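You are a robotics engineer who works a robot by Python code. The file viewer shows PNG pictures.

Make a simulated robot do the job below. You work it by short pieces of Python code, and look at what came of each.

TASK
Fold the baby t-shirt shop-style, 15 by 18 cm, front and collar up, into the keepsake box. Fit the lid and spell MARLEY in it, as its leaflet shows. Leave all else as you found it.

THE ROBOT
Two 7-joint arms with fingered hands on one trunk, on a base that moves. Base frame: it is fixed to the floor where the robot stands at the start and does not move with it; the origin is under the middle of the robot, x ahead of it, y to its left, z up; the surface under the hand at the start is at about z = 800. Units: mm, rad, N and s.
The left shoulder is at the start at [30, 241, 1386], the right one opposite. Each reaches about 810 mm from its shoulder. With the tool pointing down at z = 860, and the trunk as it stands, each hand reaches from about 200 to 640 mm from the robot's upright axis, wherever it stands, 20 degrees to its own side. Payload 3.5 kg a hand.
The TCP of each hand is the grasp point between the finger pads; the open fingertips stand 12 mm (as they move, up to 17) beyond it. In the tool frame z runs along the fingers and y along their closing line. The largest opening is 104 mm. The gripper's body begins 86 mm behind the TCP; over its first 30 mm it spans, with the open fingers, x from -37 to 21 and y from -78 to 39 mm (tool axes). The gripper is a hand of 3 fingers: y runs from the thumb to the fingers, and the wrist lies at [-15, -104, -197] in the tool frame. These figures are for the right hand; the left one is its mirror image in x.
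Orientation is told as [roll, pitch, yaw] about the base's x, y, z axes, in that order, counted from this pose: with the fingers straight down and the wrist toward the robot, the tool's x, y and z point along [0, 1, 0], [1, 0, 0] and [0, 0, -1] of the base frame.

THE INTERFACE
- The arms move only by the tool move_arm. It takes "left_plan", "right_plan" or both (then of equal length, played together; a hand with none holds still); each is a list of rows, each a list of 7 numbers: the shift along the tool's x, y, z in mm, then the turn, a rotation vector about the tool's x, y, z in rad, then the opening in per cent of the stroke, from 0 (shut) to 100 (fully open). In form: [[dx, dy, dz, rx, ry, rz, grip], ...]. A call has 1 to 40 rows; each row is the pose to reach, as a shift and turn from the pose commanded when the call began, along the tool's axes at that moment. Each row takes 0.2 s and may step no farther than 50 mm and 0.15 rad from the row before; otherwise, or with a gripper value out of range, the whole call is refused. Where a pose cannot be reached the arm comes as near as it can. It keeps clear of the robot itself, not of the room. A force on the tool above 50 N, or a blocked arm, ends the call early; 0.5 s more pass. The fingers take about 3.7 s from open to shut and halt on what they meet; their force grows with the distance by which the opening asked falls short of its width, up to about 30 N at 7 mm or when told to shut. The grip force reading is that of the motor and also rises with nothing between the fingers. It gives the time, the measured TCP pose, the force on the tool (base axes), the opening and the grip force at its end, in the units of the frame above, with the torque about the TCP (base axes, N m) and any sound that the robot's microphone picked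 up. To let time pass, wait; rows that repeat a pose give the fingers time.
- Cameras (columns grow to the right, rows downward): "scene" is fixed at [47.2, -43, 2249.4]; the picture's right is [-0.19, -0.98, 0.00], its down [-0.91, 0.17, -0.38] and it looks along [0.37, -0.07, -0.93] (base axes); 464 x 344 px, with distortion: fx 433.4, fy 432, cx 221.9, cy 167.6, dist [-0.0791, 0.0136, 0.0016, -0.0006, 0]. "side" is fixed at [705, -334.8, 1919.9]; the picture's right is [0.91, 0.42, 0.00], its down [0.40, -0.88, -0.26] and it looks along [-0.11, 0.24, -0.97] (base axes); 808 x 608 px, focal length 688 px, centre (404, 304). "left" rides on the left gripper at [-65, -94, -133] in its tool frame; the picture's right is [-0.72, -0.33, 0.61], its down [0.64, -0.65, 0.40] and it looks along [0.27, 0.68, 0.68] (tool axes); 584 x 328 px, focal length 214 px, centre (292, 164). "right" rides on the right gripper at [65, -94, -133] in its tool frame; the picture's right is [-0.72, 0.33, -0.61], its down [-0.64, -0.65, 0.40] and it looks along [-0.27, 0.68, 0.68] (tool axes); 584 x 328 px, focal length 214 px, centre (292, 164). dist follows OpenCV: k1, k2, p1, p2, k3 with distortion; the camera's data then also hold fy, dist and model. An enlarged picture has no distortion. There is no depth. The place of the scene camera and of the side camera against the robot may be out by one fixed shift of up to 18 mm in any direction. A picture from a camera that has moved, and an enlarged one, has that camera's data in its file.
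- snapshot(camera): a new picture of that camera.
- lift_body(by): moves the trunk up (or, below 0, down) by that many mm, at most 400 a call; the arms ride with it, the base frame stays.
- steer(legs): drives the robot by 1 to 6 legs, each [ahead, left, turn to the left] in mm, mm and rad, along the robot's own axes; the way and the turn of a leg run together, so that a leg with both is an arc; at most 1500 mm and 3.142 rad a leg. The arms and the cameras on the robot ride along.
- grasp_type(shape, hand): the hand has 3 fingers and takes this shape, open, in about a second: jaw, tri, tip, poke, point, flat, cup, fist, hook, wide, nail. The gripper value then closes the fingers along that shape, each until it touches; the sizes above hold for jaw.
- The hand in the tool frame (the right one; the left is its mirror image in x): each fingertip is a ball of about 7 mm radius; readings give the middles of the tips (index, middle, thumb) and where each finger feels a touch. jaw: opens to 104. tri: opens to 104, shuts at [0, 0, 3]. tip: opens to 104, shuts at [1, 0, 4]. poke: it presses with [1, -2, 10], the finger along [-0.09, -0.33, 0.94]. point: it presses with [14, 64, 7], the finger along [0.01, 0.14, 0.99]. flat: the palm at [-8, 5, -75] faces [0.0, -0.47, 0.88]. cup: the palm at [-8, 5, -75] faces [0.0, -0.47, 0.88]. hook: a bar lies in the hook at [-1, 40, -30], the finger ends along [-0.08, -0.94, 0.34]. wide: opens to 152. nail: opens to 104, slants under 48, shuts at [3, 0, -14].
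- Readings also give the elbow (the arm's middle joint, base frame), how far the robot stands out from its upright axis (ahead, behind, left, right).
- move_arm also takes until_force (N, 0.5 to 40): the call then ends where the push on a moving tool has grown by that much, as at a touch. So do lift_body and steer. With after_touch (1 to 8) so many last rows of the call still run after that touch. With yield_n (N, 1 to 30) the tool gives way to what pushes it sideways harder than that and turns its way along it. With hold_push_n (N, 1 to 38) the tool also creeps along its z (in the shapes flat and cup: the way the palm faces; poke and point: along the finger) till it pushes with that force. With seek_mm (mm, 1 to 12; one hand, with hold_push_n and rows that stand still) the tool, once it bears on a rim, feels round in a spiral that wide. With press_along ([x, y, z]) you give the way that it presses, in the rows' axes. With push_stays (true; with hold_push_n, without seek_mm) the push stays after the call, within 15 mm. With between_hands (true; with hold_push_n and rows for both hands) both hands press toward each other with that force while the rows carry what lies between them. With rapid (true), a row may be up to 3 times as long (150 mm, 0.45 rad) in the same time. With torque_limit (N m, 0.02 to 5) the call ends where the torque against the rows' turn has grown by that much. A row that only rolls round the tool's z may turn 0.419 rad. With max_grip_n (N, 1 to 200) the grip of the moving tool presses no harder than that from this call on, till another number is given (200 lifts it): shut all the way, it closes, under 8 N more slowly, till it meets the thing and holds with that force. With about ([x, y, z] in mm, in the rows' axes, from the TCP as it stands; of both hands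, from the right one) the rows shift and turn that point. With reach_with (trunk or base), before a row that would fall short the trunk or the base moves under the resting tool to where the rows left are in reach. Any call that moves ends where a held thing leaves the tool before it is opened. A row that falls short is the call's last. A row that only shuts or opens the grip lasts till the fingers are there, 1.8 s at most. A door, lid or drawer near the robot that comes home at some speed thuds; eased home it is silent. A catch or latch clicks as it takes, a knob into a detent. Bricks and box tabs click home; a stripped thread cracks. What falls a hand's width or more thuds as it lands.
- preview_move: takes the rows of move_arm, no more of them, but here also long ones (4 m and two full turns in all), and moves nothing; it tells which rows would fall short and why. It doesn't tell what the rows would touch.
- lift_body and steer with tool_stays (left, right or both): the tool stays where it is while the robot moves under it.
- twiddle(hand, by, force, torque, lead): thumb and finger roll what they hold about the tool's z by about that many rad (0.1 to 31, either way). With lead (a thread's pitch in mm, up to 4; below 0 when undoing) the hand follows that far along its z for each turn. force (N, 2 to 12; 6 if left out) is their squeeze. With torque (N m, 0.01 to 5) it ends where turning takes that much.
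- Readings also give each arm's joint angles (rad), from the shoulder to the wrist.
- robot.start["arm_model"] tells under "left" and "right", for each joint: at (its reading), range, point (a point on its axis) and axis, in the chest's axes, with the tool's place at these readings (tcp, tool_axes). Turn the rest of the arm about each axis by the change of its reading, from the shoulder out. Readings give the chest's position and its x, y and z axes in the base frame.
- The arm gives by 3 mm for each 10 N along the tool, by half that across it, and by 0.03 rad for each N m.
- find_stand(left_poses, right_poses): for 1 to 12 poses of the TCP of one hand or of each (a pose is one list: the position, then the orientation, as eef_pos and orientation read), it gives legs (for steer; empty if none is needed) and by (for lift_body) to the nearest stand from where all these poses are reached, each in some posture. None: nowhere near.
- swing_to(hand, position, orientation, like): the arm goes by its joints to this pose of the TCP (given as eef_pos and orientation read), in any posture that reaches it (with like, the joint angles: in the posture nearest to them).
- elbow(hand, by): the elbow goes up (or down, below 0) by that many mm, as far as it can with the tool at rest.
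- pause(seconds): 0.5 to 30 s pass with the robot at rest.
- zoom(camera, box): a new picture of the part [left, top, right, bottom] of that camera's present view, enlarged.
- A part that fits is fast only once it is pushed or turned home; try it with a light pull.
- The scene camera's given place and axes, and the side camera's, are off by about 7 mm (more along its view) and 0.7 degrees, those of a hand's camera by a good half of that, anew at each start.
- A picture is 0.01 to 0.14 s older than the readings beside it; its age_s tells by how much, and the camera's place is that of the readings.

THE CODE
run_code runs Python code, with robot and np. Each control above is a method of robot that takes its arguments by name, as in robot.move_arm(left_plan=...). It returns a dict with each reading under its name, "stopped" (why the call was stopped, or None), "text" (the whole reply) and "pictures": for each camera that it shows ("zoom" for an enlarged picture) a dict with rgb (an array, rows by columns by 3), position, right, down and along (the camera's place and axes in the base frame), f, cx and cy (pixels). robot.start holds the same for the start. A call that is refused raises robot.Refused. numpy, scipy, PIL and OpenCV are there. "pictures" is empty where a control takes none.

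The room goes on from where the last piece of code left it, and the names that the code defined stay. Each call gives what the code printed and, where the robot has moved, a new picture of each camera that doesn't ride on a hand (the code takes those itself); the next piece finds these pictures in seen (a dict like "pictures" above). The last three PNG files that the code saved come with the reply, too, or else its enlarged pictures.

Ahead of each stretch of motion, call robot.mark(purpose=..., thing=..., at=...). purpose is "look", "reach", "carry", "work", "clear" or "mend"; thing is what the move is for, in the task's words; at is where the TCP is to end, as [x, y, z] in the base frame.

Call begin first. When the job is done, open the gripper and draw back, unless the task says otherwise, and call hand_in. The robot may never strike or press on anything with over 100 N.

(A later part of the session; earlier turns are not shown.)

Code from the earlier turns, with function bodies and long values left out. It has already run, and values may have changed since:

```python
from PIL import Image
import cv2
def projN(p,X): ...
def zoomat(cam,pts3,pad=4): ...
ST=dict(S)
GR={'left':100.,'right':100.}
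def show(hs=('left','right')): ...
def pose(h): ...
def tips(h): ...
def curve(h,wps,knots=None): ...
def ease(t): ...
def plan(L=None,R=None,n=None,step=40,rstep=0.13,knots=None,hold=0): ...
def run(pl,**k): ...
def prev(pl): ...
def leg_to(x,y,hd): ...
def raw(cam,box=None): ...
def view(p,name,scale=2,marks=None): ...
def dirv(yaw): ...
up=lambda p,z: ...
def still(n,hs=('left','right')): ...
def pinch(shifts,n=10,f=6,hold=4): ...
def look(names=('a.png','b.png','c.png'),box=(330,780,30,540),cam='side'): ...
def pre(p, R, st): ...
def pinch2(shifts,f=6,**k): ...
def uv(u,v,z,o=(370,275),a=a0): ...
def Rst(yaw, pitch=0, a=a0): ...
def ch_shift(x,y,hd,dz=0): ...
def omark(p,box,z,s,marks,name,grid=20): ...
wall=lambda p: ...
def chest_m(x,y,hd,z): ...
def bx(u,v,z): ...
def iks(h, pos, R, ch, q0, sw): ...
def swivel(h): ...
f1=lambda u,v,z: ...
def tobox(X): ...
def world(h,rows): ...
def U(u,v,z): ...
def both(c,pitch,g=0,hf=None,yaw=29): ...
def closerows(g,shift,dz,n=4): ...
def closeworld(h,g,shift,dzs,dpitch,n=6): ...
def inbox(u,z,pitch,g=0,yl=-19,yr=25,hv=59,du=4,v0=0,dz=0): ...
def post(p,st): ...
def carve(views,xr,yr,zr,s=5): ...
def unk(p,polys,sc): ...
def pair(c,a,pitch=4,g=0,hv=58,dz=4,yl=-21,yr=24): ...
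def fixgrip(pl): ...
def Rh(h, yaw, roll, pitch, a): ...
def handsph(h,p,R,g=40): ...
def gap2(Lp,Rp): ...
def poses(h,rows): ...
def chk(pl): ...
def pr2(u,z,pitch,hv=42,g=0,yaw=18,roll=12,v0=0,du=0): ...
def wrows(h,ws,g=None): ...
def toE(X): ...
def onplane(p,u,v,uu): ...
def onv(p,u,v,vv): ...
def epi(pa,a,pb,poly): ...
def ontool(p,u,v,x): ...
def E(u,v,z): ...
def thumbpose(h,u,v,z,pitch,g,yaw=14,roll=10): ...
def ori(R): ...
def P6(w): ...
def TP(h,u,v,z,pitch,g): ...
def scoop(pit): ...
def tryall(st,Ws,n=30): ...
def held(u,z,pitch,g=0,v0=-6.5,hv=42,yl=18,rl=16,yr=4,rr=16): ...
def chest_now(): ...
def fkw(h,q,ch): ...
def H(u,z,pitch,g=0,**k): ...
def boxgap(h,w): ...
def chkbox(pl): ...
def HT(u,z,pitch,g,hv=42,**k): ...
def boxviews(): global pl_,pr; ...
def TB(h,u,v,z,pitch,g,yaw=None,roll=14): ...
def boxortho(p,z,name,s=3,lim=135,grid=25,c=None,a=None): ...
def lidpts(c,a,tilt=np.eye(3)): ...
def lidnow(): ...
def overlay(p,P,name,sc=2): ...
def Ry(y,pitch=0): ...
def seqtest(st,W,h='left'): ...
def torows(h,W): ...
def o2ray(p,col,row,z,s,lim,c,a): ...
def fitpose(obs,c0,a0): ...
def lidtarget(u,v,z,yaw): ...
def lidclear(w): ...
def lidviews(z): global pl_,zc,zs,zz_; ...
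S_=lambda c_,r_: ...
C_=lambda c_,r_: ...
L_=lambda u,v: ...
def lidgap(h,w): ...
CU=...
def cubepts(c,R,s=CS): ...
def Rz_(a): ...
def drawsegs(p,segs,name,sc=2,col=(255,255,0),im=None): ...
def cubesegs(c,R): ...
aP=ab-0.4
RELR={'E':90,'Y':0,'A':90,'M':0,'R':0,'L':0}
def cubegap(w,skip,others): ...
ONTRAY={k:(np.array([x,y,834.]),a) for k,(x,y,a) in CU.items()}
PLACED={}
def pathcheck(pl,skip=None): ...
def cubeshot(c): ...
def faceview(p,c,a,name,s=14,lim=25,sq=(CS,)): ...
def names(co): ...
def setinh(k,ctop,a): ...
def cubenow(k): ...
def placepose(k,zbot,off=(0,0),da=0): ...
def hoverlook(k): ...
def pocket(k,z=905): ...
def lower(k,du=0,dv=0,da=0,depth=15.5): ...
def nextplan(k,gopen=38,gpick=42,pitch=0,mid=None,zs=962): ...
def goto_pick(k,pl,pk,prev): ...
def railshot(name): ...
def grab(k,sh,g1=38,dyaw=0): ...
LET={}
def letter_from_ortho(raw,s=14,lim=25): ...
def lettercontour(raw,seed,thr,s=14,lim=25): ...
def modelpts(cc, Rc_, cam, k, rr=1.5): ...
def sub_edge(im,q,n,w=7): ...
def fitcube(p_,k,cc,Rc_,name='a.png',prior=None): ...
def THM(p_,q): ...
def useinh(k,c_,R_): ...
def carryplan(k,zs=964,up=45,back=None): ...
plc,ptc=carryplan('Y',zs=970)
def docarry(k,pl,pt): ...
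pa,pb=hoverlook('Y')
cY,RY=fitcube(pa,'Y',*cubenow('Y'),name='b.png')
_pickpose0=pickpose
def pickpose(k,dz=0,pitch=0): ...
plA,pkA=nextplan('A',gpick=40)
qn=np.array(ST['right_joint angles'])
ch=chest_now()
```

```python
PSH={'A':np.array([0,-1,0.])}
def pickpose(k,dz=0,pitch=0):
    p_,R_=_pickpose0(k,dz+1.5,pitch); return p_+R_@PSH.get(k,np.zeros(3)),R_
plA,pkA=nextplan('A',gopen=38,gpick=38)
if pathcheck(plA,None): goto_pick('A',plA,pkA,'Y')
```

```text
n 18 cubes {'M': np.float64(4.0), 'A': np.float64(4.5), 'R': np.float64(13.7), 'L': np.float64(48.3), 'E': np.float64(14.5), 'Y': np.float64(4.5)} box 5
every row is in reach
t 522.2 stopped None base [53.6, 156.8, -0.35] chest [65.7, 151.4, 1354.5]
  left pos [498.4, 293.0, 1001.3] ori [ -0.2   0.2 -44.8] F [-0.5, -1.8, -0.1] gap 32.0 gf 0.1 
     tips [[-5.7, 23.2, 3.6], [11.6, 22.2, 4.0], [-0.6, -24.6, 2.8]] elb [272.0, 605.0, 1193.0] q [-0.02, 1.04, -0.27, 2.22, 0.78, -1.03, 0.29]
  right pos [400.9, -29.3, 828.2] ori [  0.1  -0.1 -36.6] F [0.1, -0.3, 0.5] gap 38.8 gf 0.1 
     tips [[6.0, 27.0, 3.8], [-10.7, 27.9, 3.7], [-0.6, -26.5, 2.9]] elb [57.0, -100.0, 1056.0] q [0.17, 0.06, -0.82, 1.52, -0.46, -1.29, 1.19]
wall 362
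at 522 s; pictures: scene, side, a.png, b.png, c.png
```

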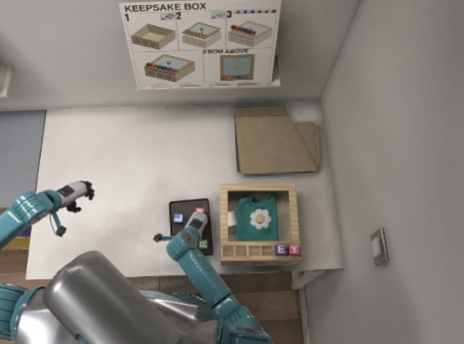

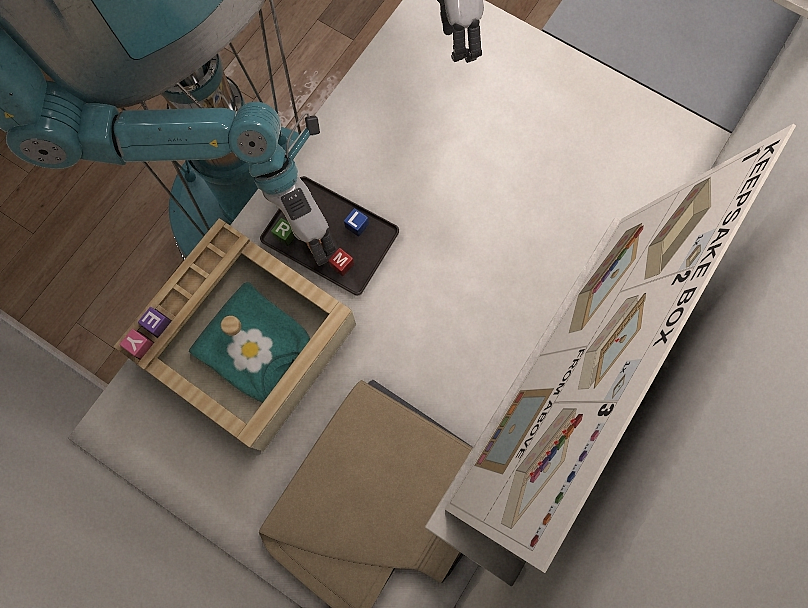

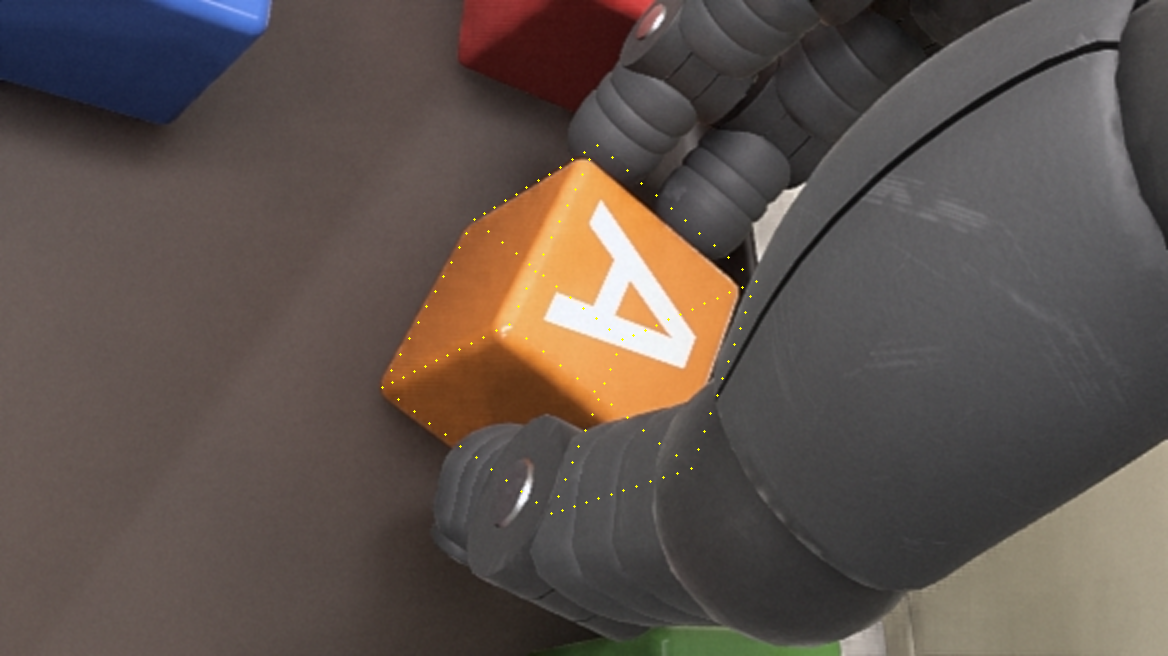

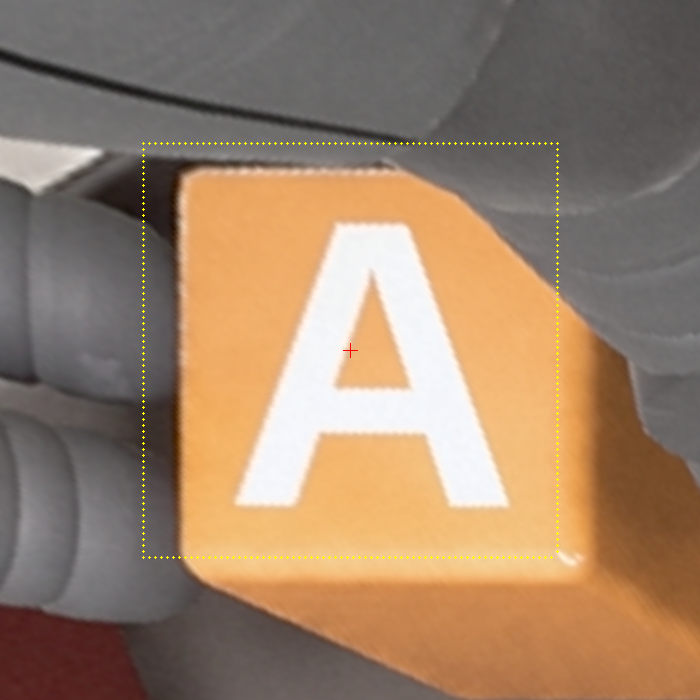

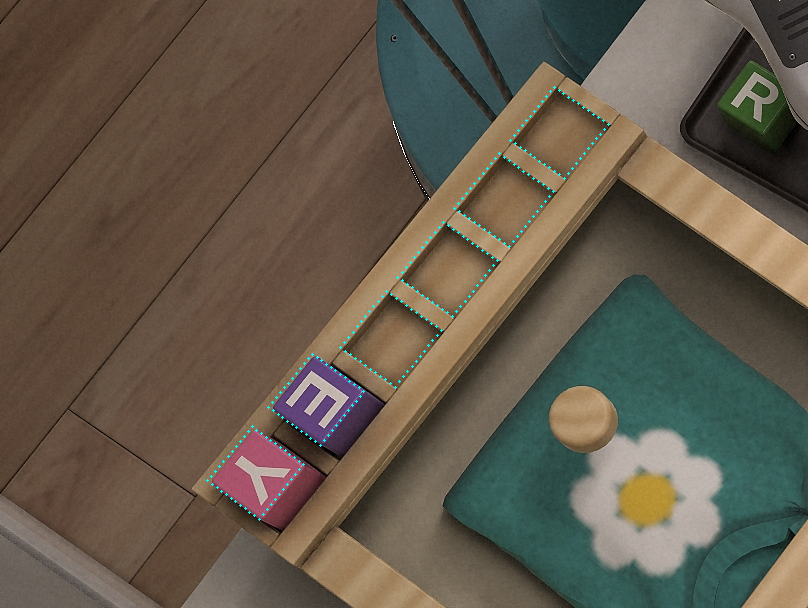

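```python
def letpoly(px,ctr,rot=0):
    P_=np.array(px,float); P_=np.c_[-(P_[:,1]-ctr[1])/14,-(P_[:,0]-ctr[0])/14]; return P_@Rz_(rot)[:2,:2]
LET['A']=[letpoly([(336,224),(410,225),(510,507),(449,507),(425,434),(320,432),(297,506),(234,505)],(372,365.5),-0.4),letpoly([(372,267),(412,389),(333,388)],(372,365.5),-0.4)]
def grab(k):
    robot.mark(purpose='carry',thing='letter cube '+k,at=[float(x) for x in pocket(k,920)])
    r_=run({'right_plan':[[0,0,0,0,0,0,0]]*2},max_grip_n=12); show(); print(ST.get('right_touch'))
    p_,R_=pose('right'); cc=p_+R_@np.array([-1.5,-1.2,0]); cc[2]=834
    a=np.degrees(ST['right_orientation'][2])-RELR[k]-1
    pp=cubeshot(cc); c_,Rc_=fitcube(pp,k,cc,Rz_(a)); useinh(k,c_,Rc_); return c_,Rc_
cA,RA=grab('A')
plc,ptc=carryplan('A',zs=960)
```

```text
t 523.7 stopped None base [53.6, 156.8, -0.35] chest [65.6, 151.4, 1354.6]
  left pos [498.3, 293.0, 1001.3] ori [ -0.2   0.2 -44.8] F [-0.4, -1.4, -0.2] gap 32.0 gf 0.0 
     tips [[-5.7, 23.2, 3.6], [11.6, 22.2, 4.0], [-0.6, -24.6, 2.8]] elb [272.0, 604.0, 1193.0] q [-0.02, 1.04, -0.27, 2.22, 0.78, -1.03, 0.29]
  right pos [400.8, -29.3, 828.7] ori [  0.1  -0.1 -36.6] F [-0.3, -0.3, 0.5] gap 27.0 gf 12.2 
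     tips [[5.8, 19.8, 3.9], [-11.5, 20.2, 3.7], [0.2, -19.7, 2.1]] elb [57.0, -100.0, 1056.0] q [0.17, 0.06, -0.82, 1.52, -0.46, -1.29, 1.19]
[[6.8, 15.0, 3.9], [-12.2, 14.7, 4.3], [-0.6, -14.7, 3.3]]
cube top [400.1 -30.7 835. ] yaw,pitch,roll [-128.    -0.6   -0.9] n 77 med res 0.15
in hand [-1.8 -0.1 -6.3] rel 91.4
n 25 cubes {'M': np.float64(16.9), 'R': np.float64(21.8), 'L': np.float64(41.7), 'E': np.float64(67.1), 'Y': np.float64(105.5)} box 18
every row is in reach
carried gaps (box,cubes) [(55, 17), (55, 17), (55, 20), (55, 30), (53, 44), (50, 60), (46, 73), (43, 82), (39, 87), (36, 92), (33, 96), (31, 100), (31, 102), (33, 104), (33, 106), (33, 108), (33, 110), (32, 114), (32, 117), (31, 109), (29, 101), (28, 96), (27, 91), (17, 87), (6, 85)]
place sw 15 [  31. -164. 1064.] wall 295 240 0.0 [ 0.1  0.2  0.   1.8  0.9 -1.9 -1.5]
place sw 30 [  13. -213. 1081.] wall 244 240 0.0 [ 0.1  0.4 -0.1  1.8  1.1 -1.8 -1.4]
place sw 45 [   6. -260. 1109.] wall 196 240 0.0 [ 0.2  0.6 -0.3  1.8  1.3 -1.6 -1.3]
place sw 60 [   9. -301. 1145.] wall 156 240 0.0 [ 0.3  0.8 -0.6  1.8  1.4 -1.4 -1.2]
place sw 75 [  22. -334. 1188.] wall 125 240 0.0 [ 0.5  0.9 -0.9  1.8  1.6 -1.1 -1.2]
at 524 s; pictures: scene, side, a.png
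```

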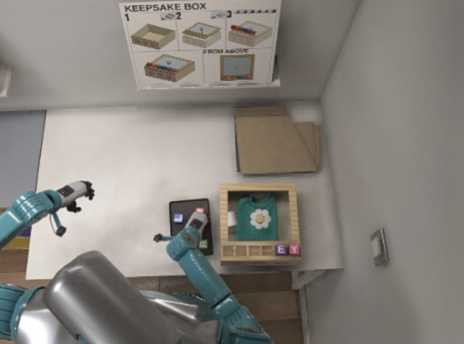

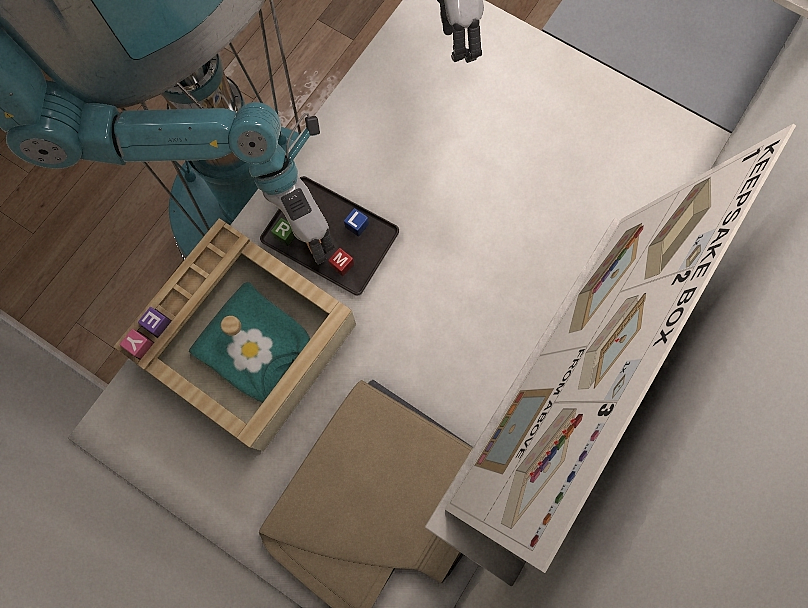

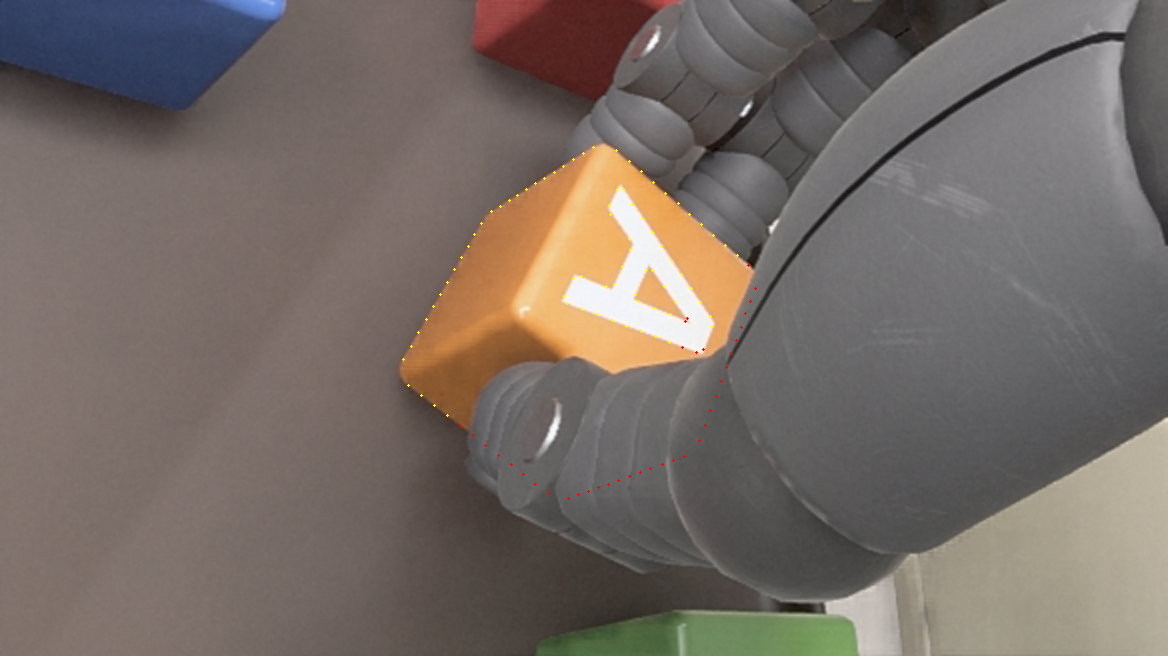

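```python
cA,RA,pa,pb=docarry('A',plc,ptc)
```

```text
t 529.1 stopped None base [53.6, 156.8, -0.35] chest [65.6, 151.4, 1354.9]
  left pos [498.3, 293.0, 1001.3] ori [ -0.2   0.2 -44.8] F [-0.4, -1.4, 0.0] gap 32.0 gf 0.0 
     tips [[-5.7, 23.2, 3.6], [11.6, 22.2, 4.0], [-0.6, -24.6, 2.8]] elb [272.0, 604.0, 1193.0] q [-0.02, 1.04, -0.27, 2.22, 0.78, -1.03, 0.29]
  right pos [286.2, -152.0, 934.6] ori [ 0.4 -0.1 80.9] F [-0.2, -0.2, 0.2] gap 25.2 gf 12.0 
     tips [[5.8, 19.8, 3.9], [-9.7, 19.9, 3.8], [-0.2, -19.4, 2.5]] elb [20.0, -330.0, 1181.9] q [0.48, 0.92, -0.86, 1.82, 1.54, -1.18, -1.22]
wall 129
cube top [ 288.8 -152.7  941.1] yaw,pitch,roll [-8.7  0.9 -0.8] n 69 med res 0.14
model [ 288.  -152.4  940.9]
at 529 s; pictures: scene, side, a.png, c.png, b.png
```

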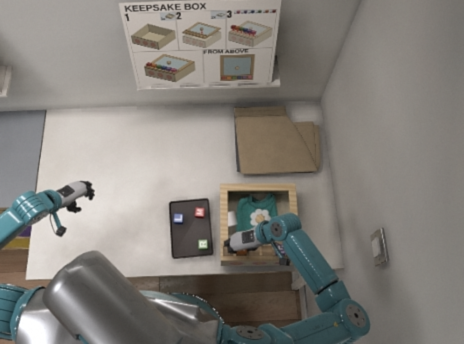

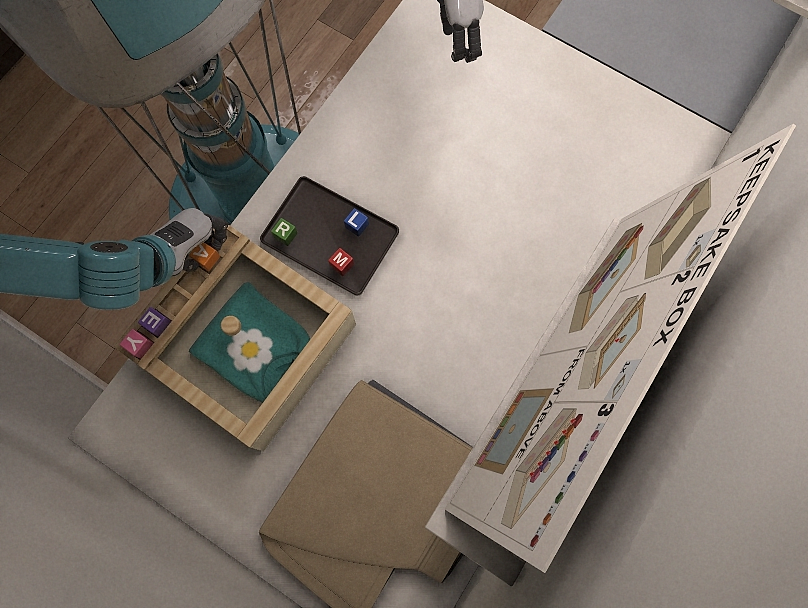

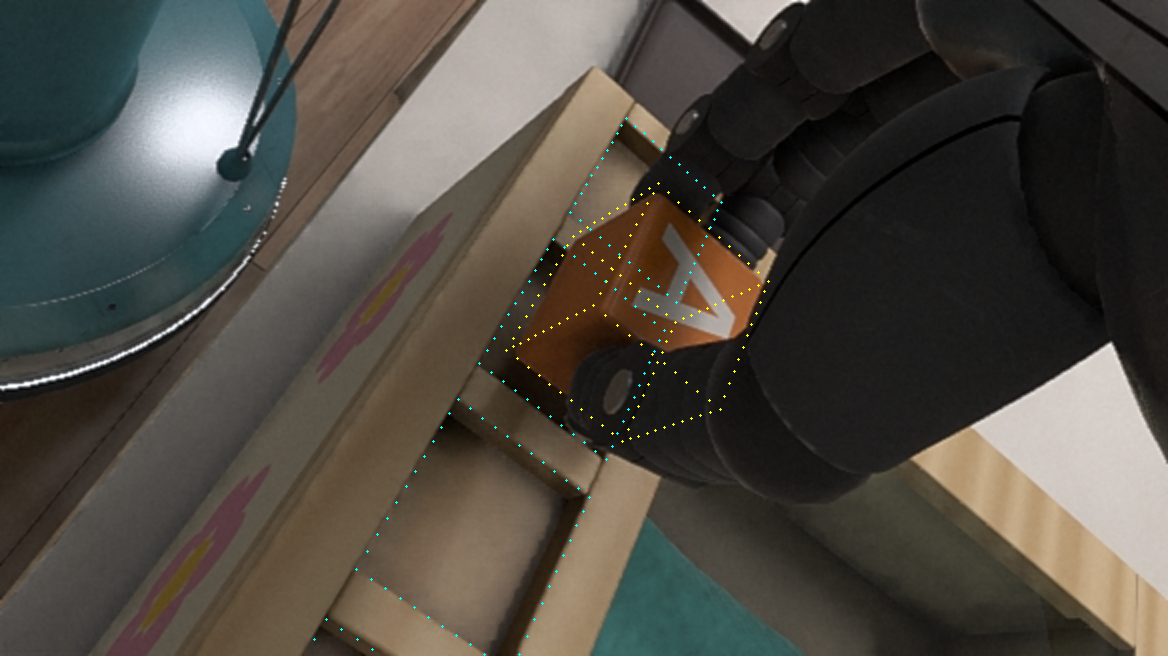

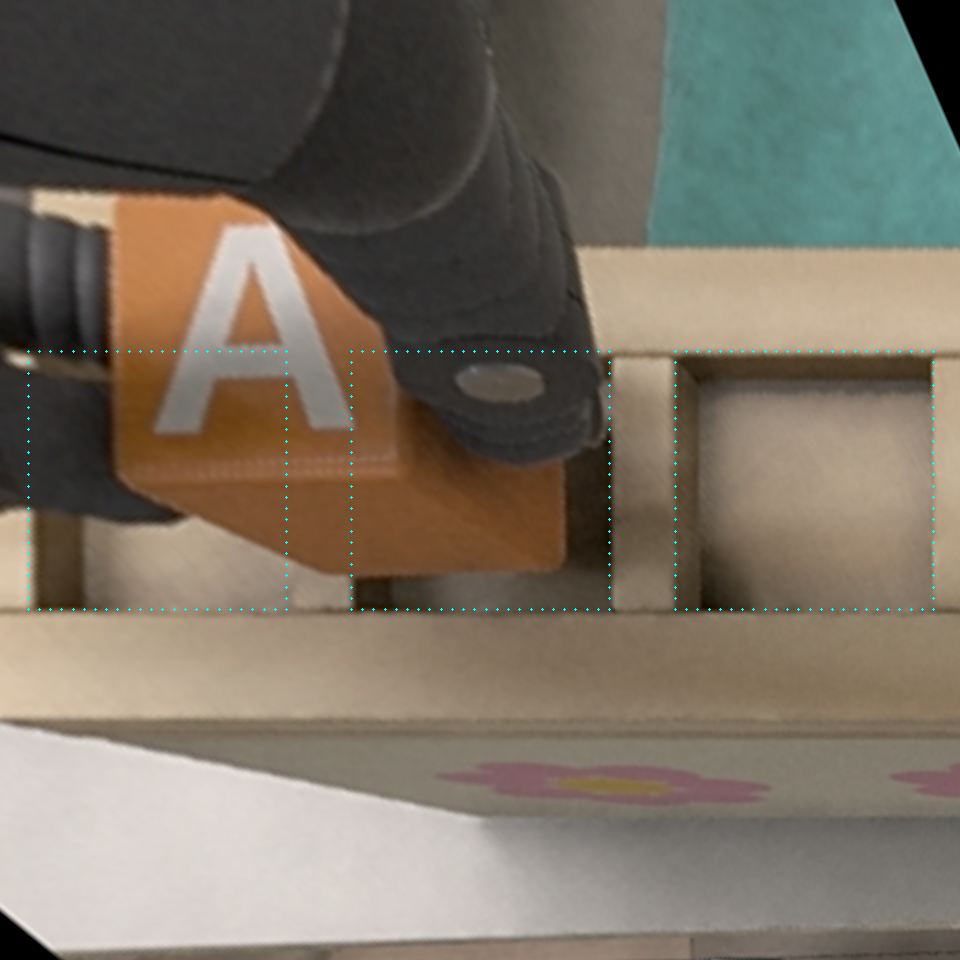

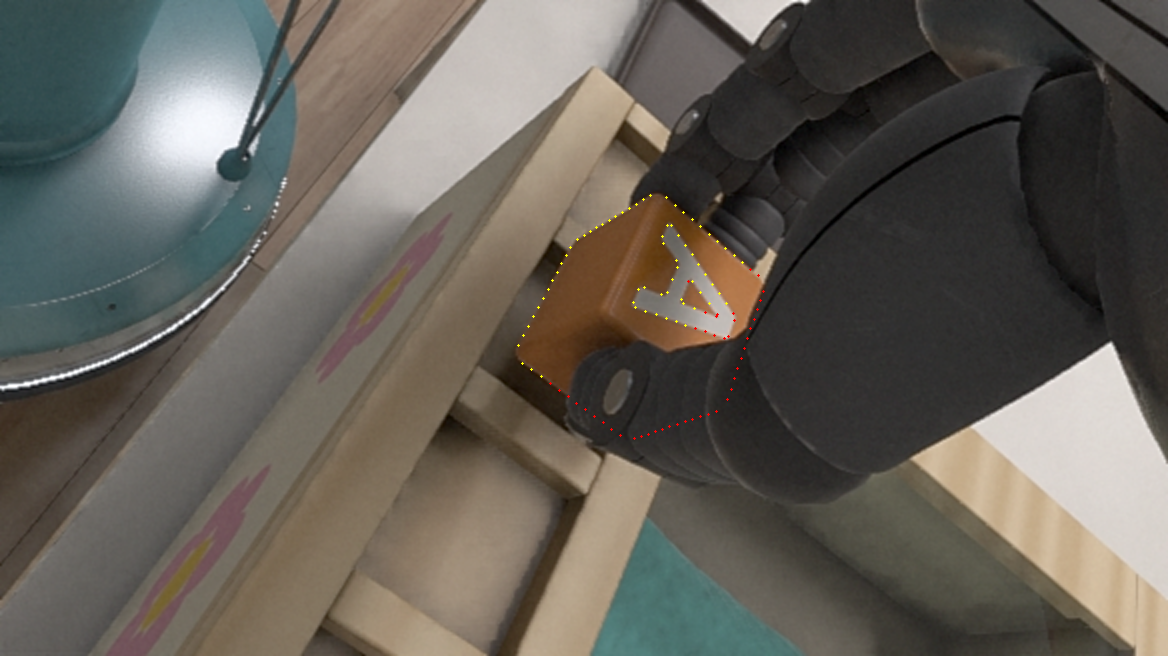

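```python
useinh('A',cA,RA)
r=lower('A',du=-0.3,dv=-0.1)
pa,pb=hoverlook('A')
```

```text
in hand [-2.3 -0.5 -6.5] rel 89.6
corr [-1.   0.  -0.5]
t 531.7 stopped stopped in row 9 (right hand): the force on the tool changed by as much as was asked; the commanded pose now lies on the row's line, as far along as the tool got base [53.7, 156.8, -0.35] chest [65.5, 151.5, 1355.0]
  left pos [498.2, 293.0, 1001.3] ori [ -0.2   0.2 -44.8] F [-0.2, -1.6, 0.1] gap 32.0 gf 0.0 
     tips [[-5.7, 23.2, 3.6], [11.6, 22.2, 4.0], [-0.6, -24.6, 2.8]] elb [272.0, 604.0, 1193.0] q [-0.02, 1.04, -0.27, 2.22, 0.78, -1.03, 0.29]
  right pos [285.2, -152.2, 920.4] ori [ 0.3 -0.1 79.6] F [0.2, -0.5, 1.6] gap 25.8 gf 12.0 
     tips [[6.0, 19.2, 4.0], [-9.7, 19.9, 3.8], [0.1, -21.9, 3.2]] elb [18.0, -327.0, 1178.0] q [0.46, 0.91, -0.86, 1.79, 1.52, -1.14, -1.23]
[]
cube bottom z 897.3
at 532 s; pictures: scene, side, a.png, b.png, c.png
```

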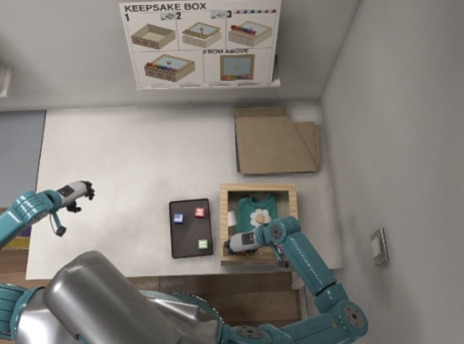

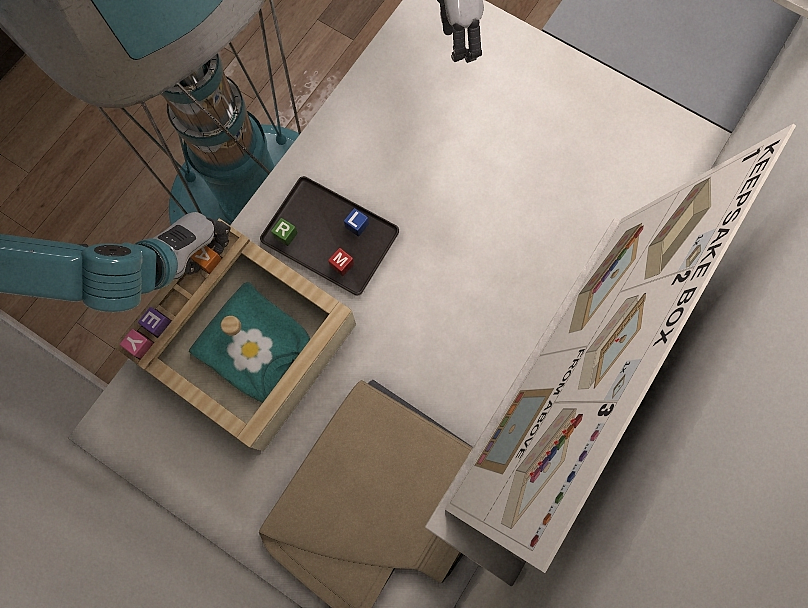

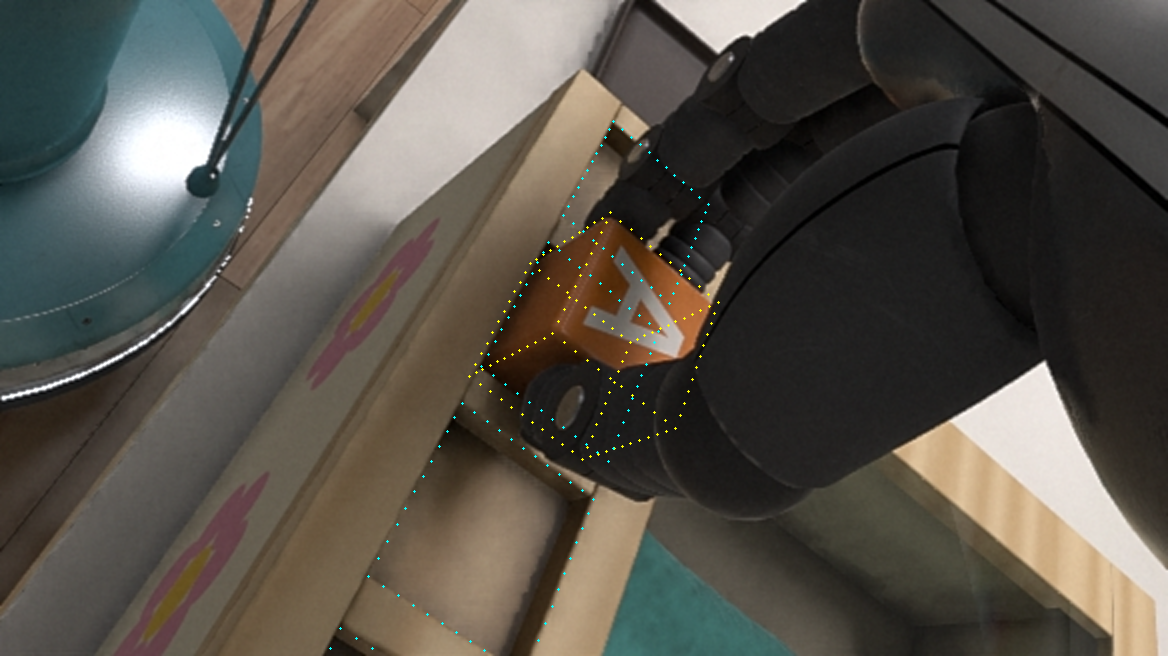

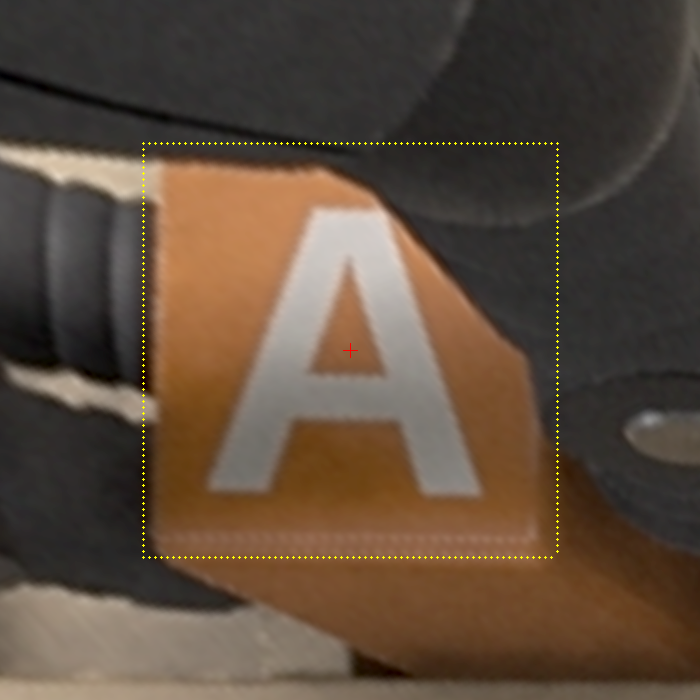

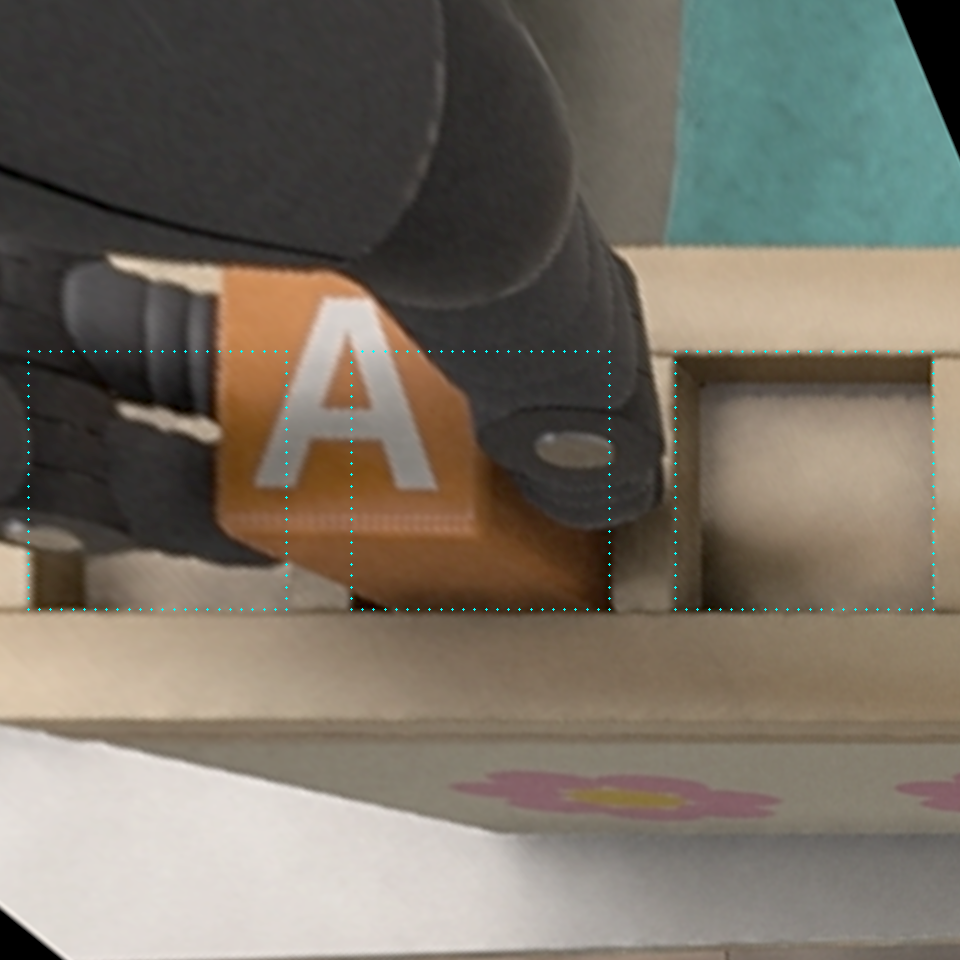

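```python
PLACED['A']=(pocket('A',926.5),aP)
for k in 'MRL':
    for pt_ in(0,3,6):
        w_=(*pickpose(k,0,pt_),38); print(k,pt_,tobox(w_[0]).round(),lidgap('right',w_),{kk:int(v) for kk,v in cubegap(w_,None,{**ONTRAY,**PLACED}).items()})
plM,pkM=nextplan('M',gpick=38)
pathcheck(plM,None)
for w_ in poses('right',plM['right_plan']): print(w_[0].round(0),np.degrees(ori(w_[1])).round(0),round(w_[2]),lidgap('right',w_))
```

```text
M 0 [ 42. 194. 830.] 3 {'M': 5, 'R': 81, 'L': 10, 'E': 145, 'Y': 183, 'A': 54}
M 3 [ 42. 194. 830.] 8 {'M': 5, 'R': 81, 'L': 7, 'E': 153, 'Y': 191, 'A': 60}
M 6 [ 42. 194. 830.] 12 {'M': 5, 'R': 81, 'L': 5, 'E': 161, 'Y': 199, 'A': 66}
R 0 [-68. 182. 830.] -6 {'M': 81, 'R': 5, 'L': 63, 'E': 115, 'Y': 147, 'A': 18}
R 3 [-68. 182. 830.] -2 {'M': 81, 'R': 5, 'L': 62, 'E': 124, 'Y': 159, 'A': 24}
R 6 [-68. 183. 830.] 0 {'M': 81, 'R': 5, 'L': 61, 'E': 132, 'Y': 170, 'A': 32}
L 0 [ 22. 265. 830.] 54 {'M': 12, 'R': 67, 'L': 5, 'E': 205, 'Y': 244, 'A': 91}
L 3 [ 22. 265. 830.] 62 {'M': 14, 'R': 68, 'L': 5, 'E': 213, 'Y': 252, 'A': 99}
L 6 [ 22. 266. 830.] 70 {'M': 17, 'R': 69, 'L': 5, 'E': 221, 'Y': 260, 'A': 107}
n 13 cubes {'M': np.float64(5.5), 'R': np.float64(81.0), 'L': np.float64(10.4), 'E': np.float64(55.9), 'Y': np.float64(93.8), 'A': np.float64(5.2)} box 3
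every row is in reach
[ 285. -152.  920.] [ 0. -0. 80.] 38 4
[ 285. -152.  935.] [ 0. -0. 80.] 38 18
[ 288. -150.  952.] [ 0. -0. 79.] 38 35
[ 310. -137.  962.] [ 0.  0. 79.] 38 45
[ 337. -120.  962.] [ 0.  0. 78.] 38 45
[ 370. -100.  961.] [ 0.  0. 77.] 38 46
[402. -80. 959.] [ 0.  0. 76.] 38 45
[426. -65. 953.] [ 0.  0. 76.] 38 42
[447. -52. 922.] [ 0.  0. 76.] 38 31
[455. -47. 890.] [ 0.  0. 75.] 38 16
[455. -47. 864.] [ 0.  0. 75.] 38 8
[455. -47. 844.] [ 0.  0. 75.] 38 6
[455. -47. 830.] [ 0.  0. 75.] 38 3
at 532 s; pictures: scene, side
```

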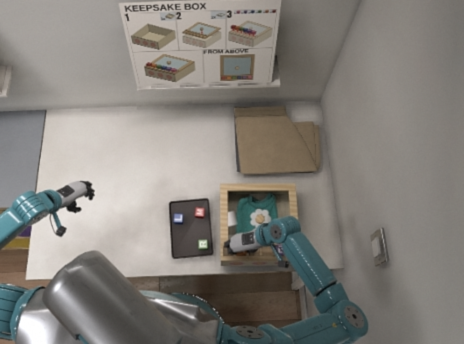

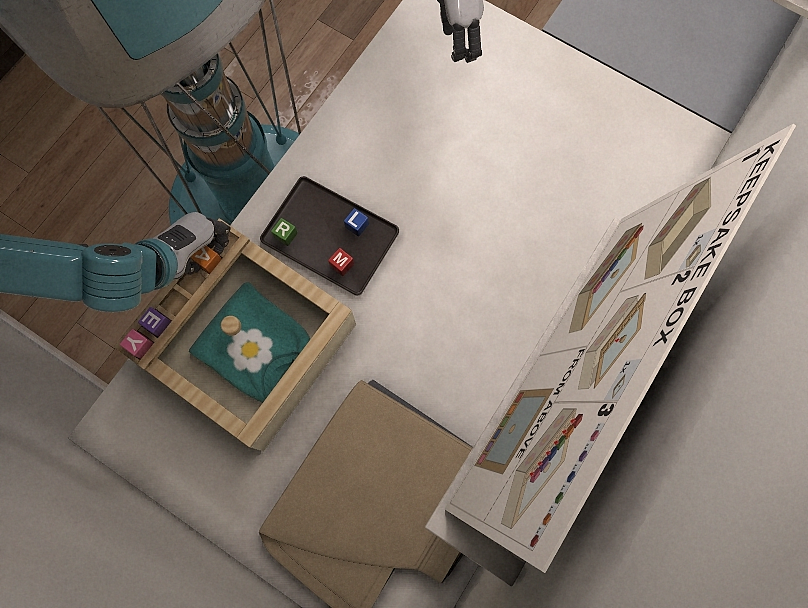

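```python
def profile(cam,h,name,x0=0):
    p_,R_=pose(h); pp=zoomat(cam,[p_+R_@np.array([x_,y_,z_]) for x_ in(-25,25) for y_ in(-100,70) for z_ in(-150,15)])
    ys=np.arange(-110,70,.2); zs_=np.arange(-150,20,.2); Yy,Zz=np.meshgrid(ys,zs_)
    X=p_+x0*R_[:,0]+Yy[...,None]*R_[:,1]+Zz[...,None]*R_[:,2]; q=projN(pp,X)-.5
    im=cv2.remap(pp['rgb'].astype(np.uint8),q[...,0].astype(np.float32),q[...,1].astype(np.float32),cv2.INTER_CUBIC)
    im=np.clip((im/255.)**.6*255,0,255).astype(np.uint8)
    c_,r_=handsph(h,np.zeros(3),np.eye(3),GR[h] if GR[h] else 24)
    for cc,rr in zip(c_,r_):
        if abs(cc[0])<30: cv2.circle(im,(int((cc[1]+110)*5),int((cc[2]+150)*5)),int(rr*5),(255,255,0),1)
    for y_ in range(-100,61,20): cv2.line(im,((y_+110)*5,0),((y_+110)*5,12),(255,0,0),1); cv2.putText(im,str(y_),((y_+110)*5+2,24),0,.4,(255,0,0),1)
    for z_ in range(-140,11,20): cv2.line(im,(0,(z_+150)*5),(12,(z_+150)*5),(255,0,0),1); cv2.putText(im,str(z_),(14,(z_+150)*5),0,.4,(255,0,0),1)
    Image.fromarray(im).save(name); v_=R_.T@(p_-np.array(pp['position'])); print(cam,h,(v_/np.linalg.norm(v_)).round(2))
profile('scene','left','a.png'); profile('side','right','b.png'); profile('right','right','c.png')
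```

```text
scene left [0.4 0.1 0.9]
side right [0.4 0.1 0.9]
right right [-0.4  0.6  0.8]
at 532 s; pictures: a.png, b.png, c.png
```

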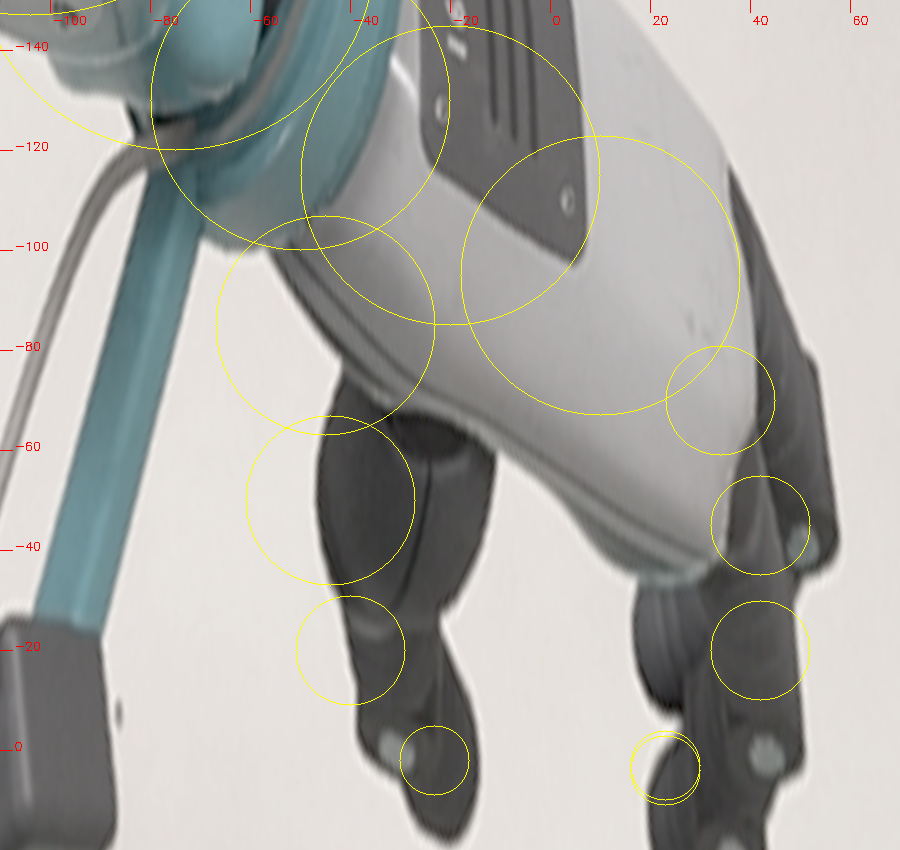

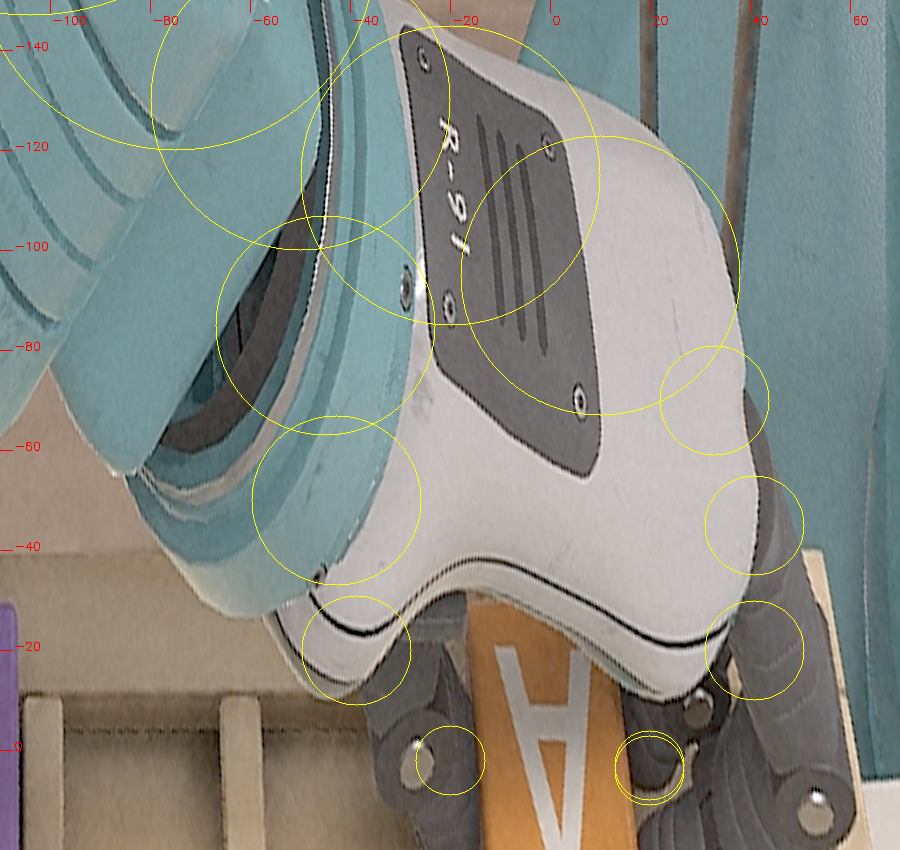

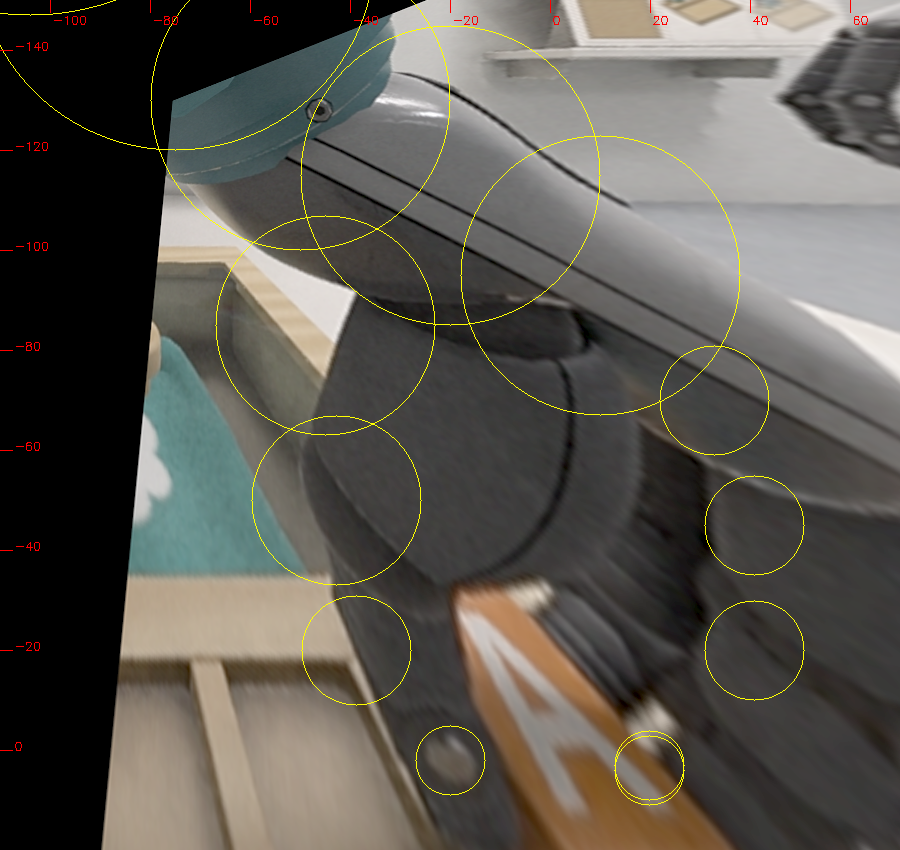

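```python
def handsph(h,p,R,g=40):
    s=1 if h=='right' else -1
    g=max(g,24); t=7.5+0.52*g; b=46+0.2*g
    S=[(6,t,3,7),(-11,t,4,7),(0,-t,2,7),(6,b-10,-20,10),(-11,b-10,-20,10),(6,b-10,-45,10),(-11,b-10,-45,10),(5,b-18,-70,11),(-14,b-18,-70,11),(6,b-8,-15,9),(-11,b-8,-15,9),
       (0,-t-7,-10,9),(0,-b+18,-28,11),(3,-b+19,-52,17),(3,-32,-72,16),(-8,-40,-108,23),(-8,10,-95,28),(-8,-20,-115,30),(-8,-50,-128,31),(-12,-75,-160,40),(-15,-104,-197,50),(65,-94,-133,21),(45,-95,-160,12)]
    S=np.array(S,float); S[:,0]*=s
    return p+S[:,:3]@R.T,S[:,3]
PSH['R']=np.array([0,.5,0]); PIT={'R':2}
def nextplan2(k,gopen=38,gpick=38,zs=962,out=5):
    p_,R_=pose('right'); y0=np.degrees(ST['right_orientation'][2]); pt_=PIT.get(k,0); pk,Rk=pickpose(k,0,pt_); y1=CU[k][2]+RELR[k]
    GR['right']=gopen; side=(pk-p_)*[1,1,0]; side/=np.linalg.norm(side); lft=dirv(aP+90)
    W_=[(p_+[0,0,24],R_,gopen),(p_*[1,1,0]+side*22+[0,0,zs],Ry(y0+(y1-y0)*.15),gopen),
        (pk*[1,1,0]-side*18+[0,0,zs-8],Ry(y0+(y1-y0)*.9,pt_),gpick),(pk+lft*out+[0,0,85],Rk,gpick),(pk+[0,0,22],Rk,gpick),(pk,Rk,gpick)]
    pl=plan(R=W_,step=32); GR['right']=0
    pl['right_plan']=[[0,0,0,0,0,0,gopen]]+pl['right_plan']; return pl,pk
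plR,pkR=nextplan2('R')
ok=pathcheck(plR,None)
for w_ in poses('right',plR['right_plan']): print(w_[0].round(0),np.degrees(ori(w_[1])).round(0),round(w_[2]),lidgap('right',w_))
```

```text
n 14 cubes {'M': np.float64(81.3), 'R': np.float64(4.9), 'L': np.float64(62.1), 'E': np.float64(63.1), 'Y': np.float64(102.8), 'A': np.float64(5.2)} box 4
every row is in reach
[ 285. -152.  920.] [ 0. -0. 80.] 38 4
[ 285. -152.  931.] [ 0. -0. 80.] 38 15
[ 285. -152.  945.] [ 0. -0. 80.] 38 28
[ 292. -140.  960.] [ 0. -0. 80.] 38 43
[ 302. -120.  962.] [-0.  0. 80.] 38 45
[316. -95. 960.] [-0.  1. 81.] 38 46
[330. -69. 957.] [-0.  2. 82.] 38 43
[339. -49. 950.] [ 0.  2. 82.] 38 41
[345. -35. 923.] [ 0.  2. 82.] 38 31
[346. -35. 898.] [ 0.  2. 82.] 38 19
[345. -38. 874.] [ 0.  2. 82.] 38 13
[345. -39. 855.] [ 0.  2. 82.] 38 8
[345. -39. 840.] [ 0.  2. 82.] 38 7
[345. -39. 830.] [ 0.  2. 82.] 38 7
at 532 s; pictures: scene, side
```

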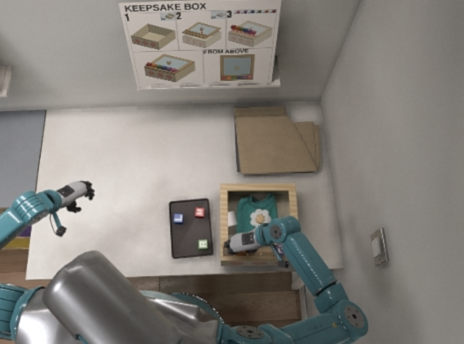

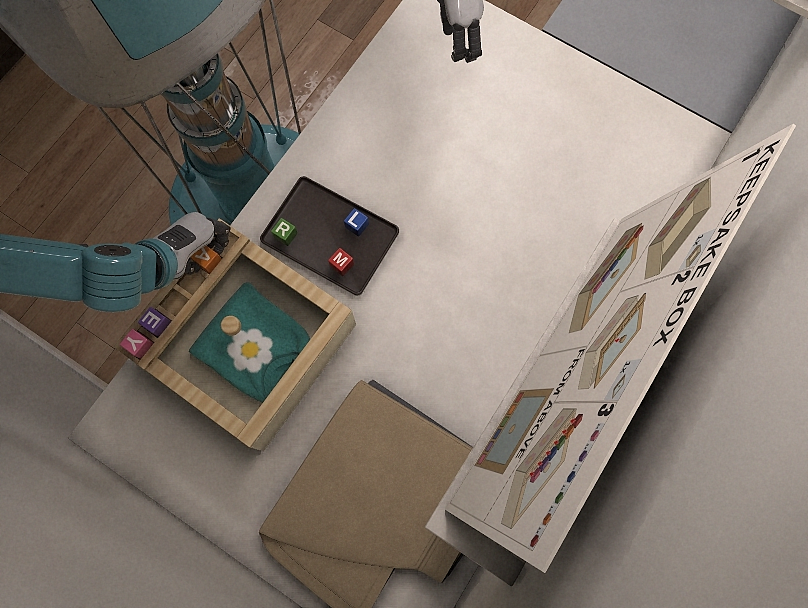

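```python
goto_pick('R',plR,pkR,'A')
```

```text
t 536.0 stopped None base [53.6, 156.8, -0.35] chest [65.6, 151.5, 1355.0]
  left pos [498.3, 293.0, 1001.3] ori [ -0.2   0.2 -44.8] F [-0.1, -1.4, 0.1] gap 32.0 gf 0.3 
     tips [[-5.7, 23.2, 3.6], [11.6, 22.2, 4.0], [-0.6, -24.6, 2.8]] elb [272.0, 604.0, 1193.0] q [-0.02, 1.04, -0.27, 2.22, 0.78, -1.03, 0.29]
  right pos [344.6, -39.5, 829.1] ori [ 0.1  2.  82. ] F [-0.1, -0.1, 0.4] gap 38.5 gf 0.1 
     tips [[5.9, 27.2, 3.8], [-10.6, 27.0, 3.8], [-0.1, -27.8, 3.4]] elb [99.0, -238.0, 1114.0] q [0.53, 0.47, -1.05, 1.43, 1.25, -1.06, -1.2]
wall 232
at 536 s; pictures: scene, side, a.png, b.png, c.png
```

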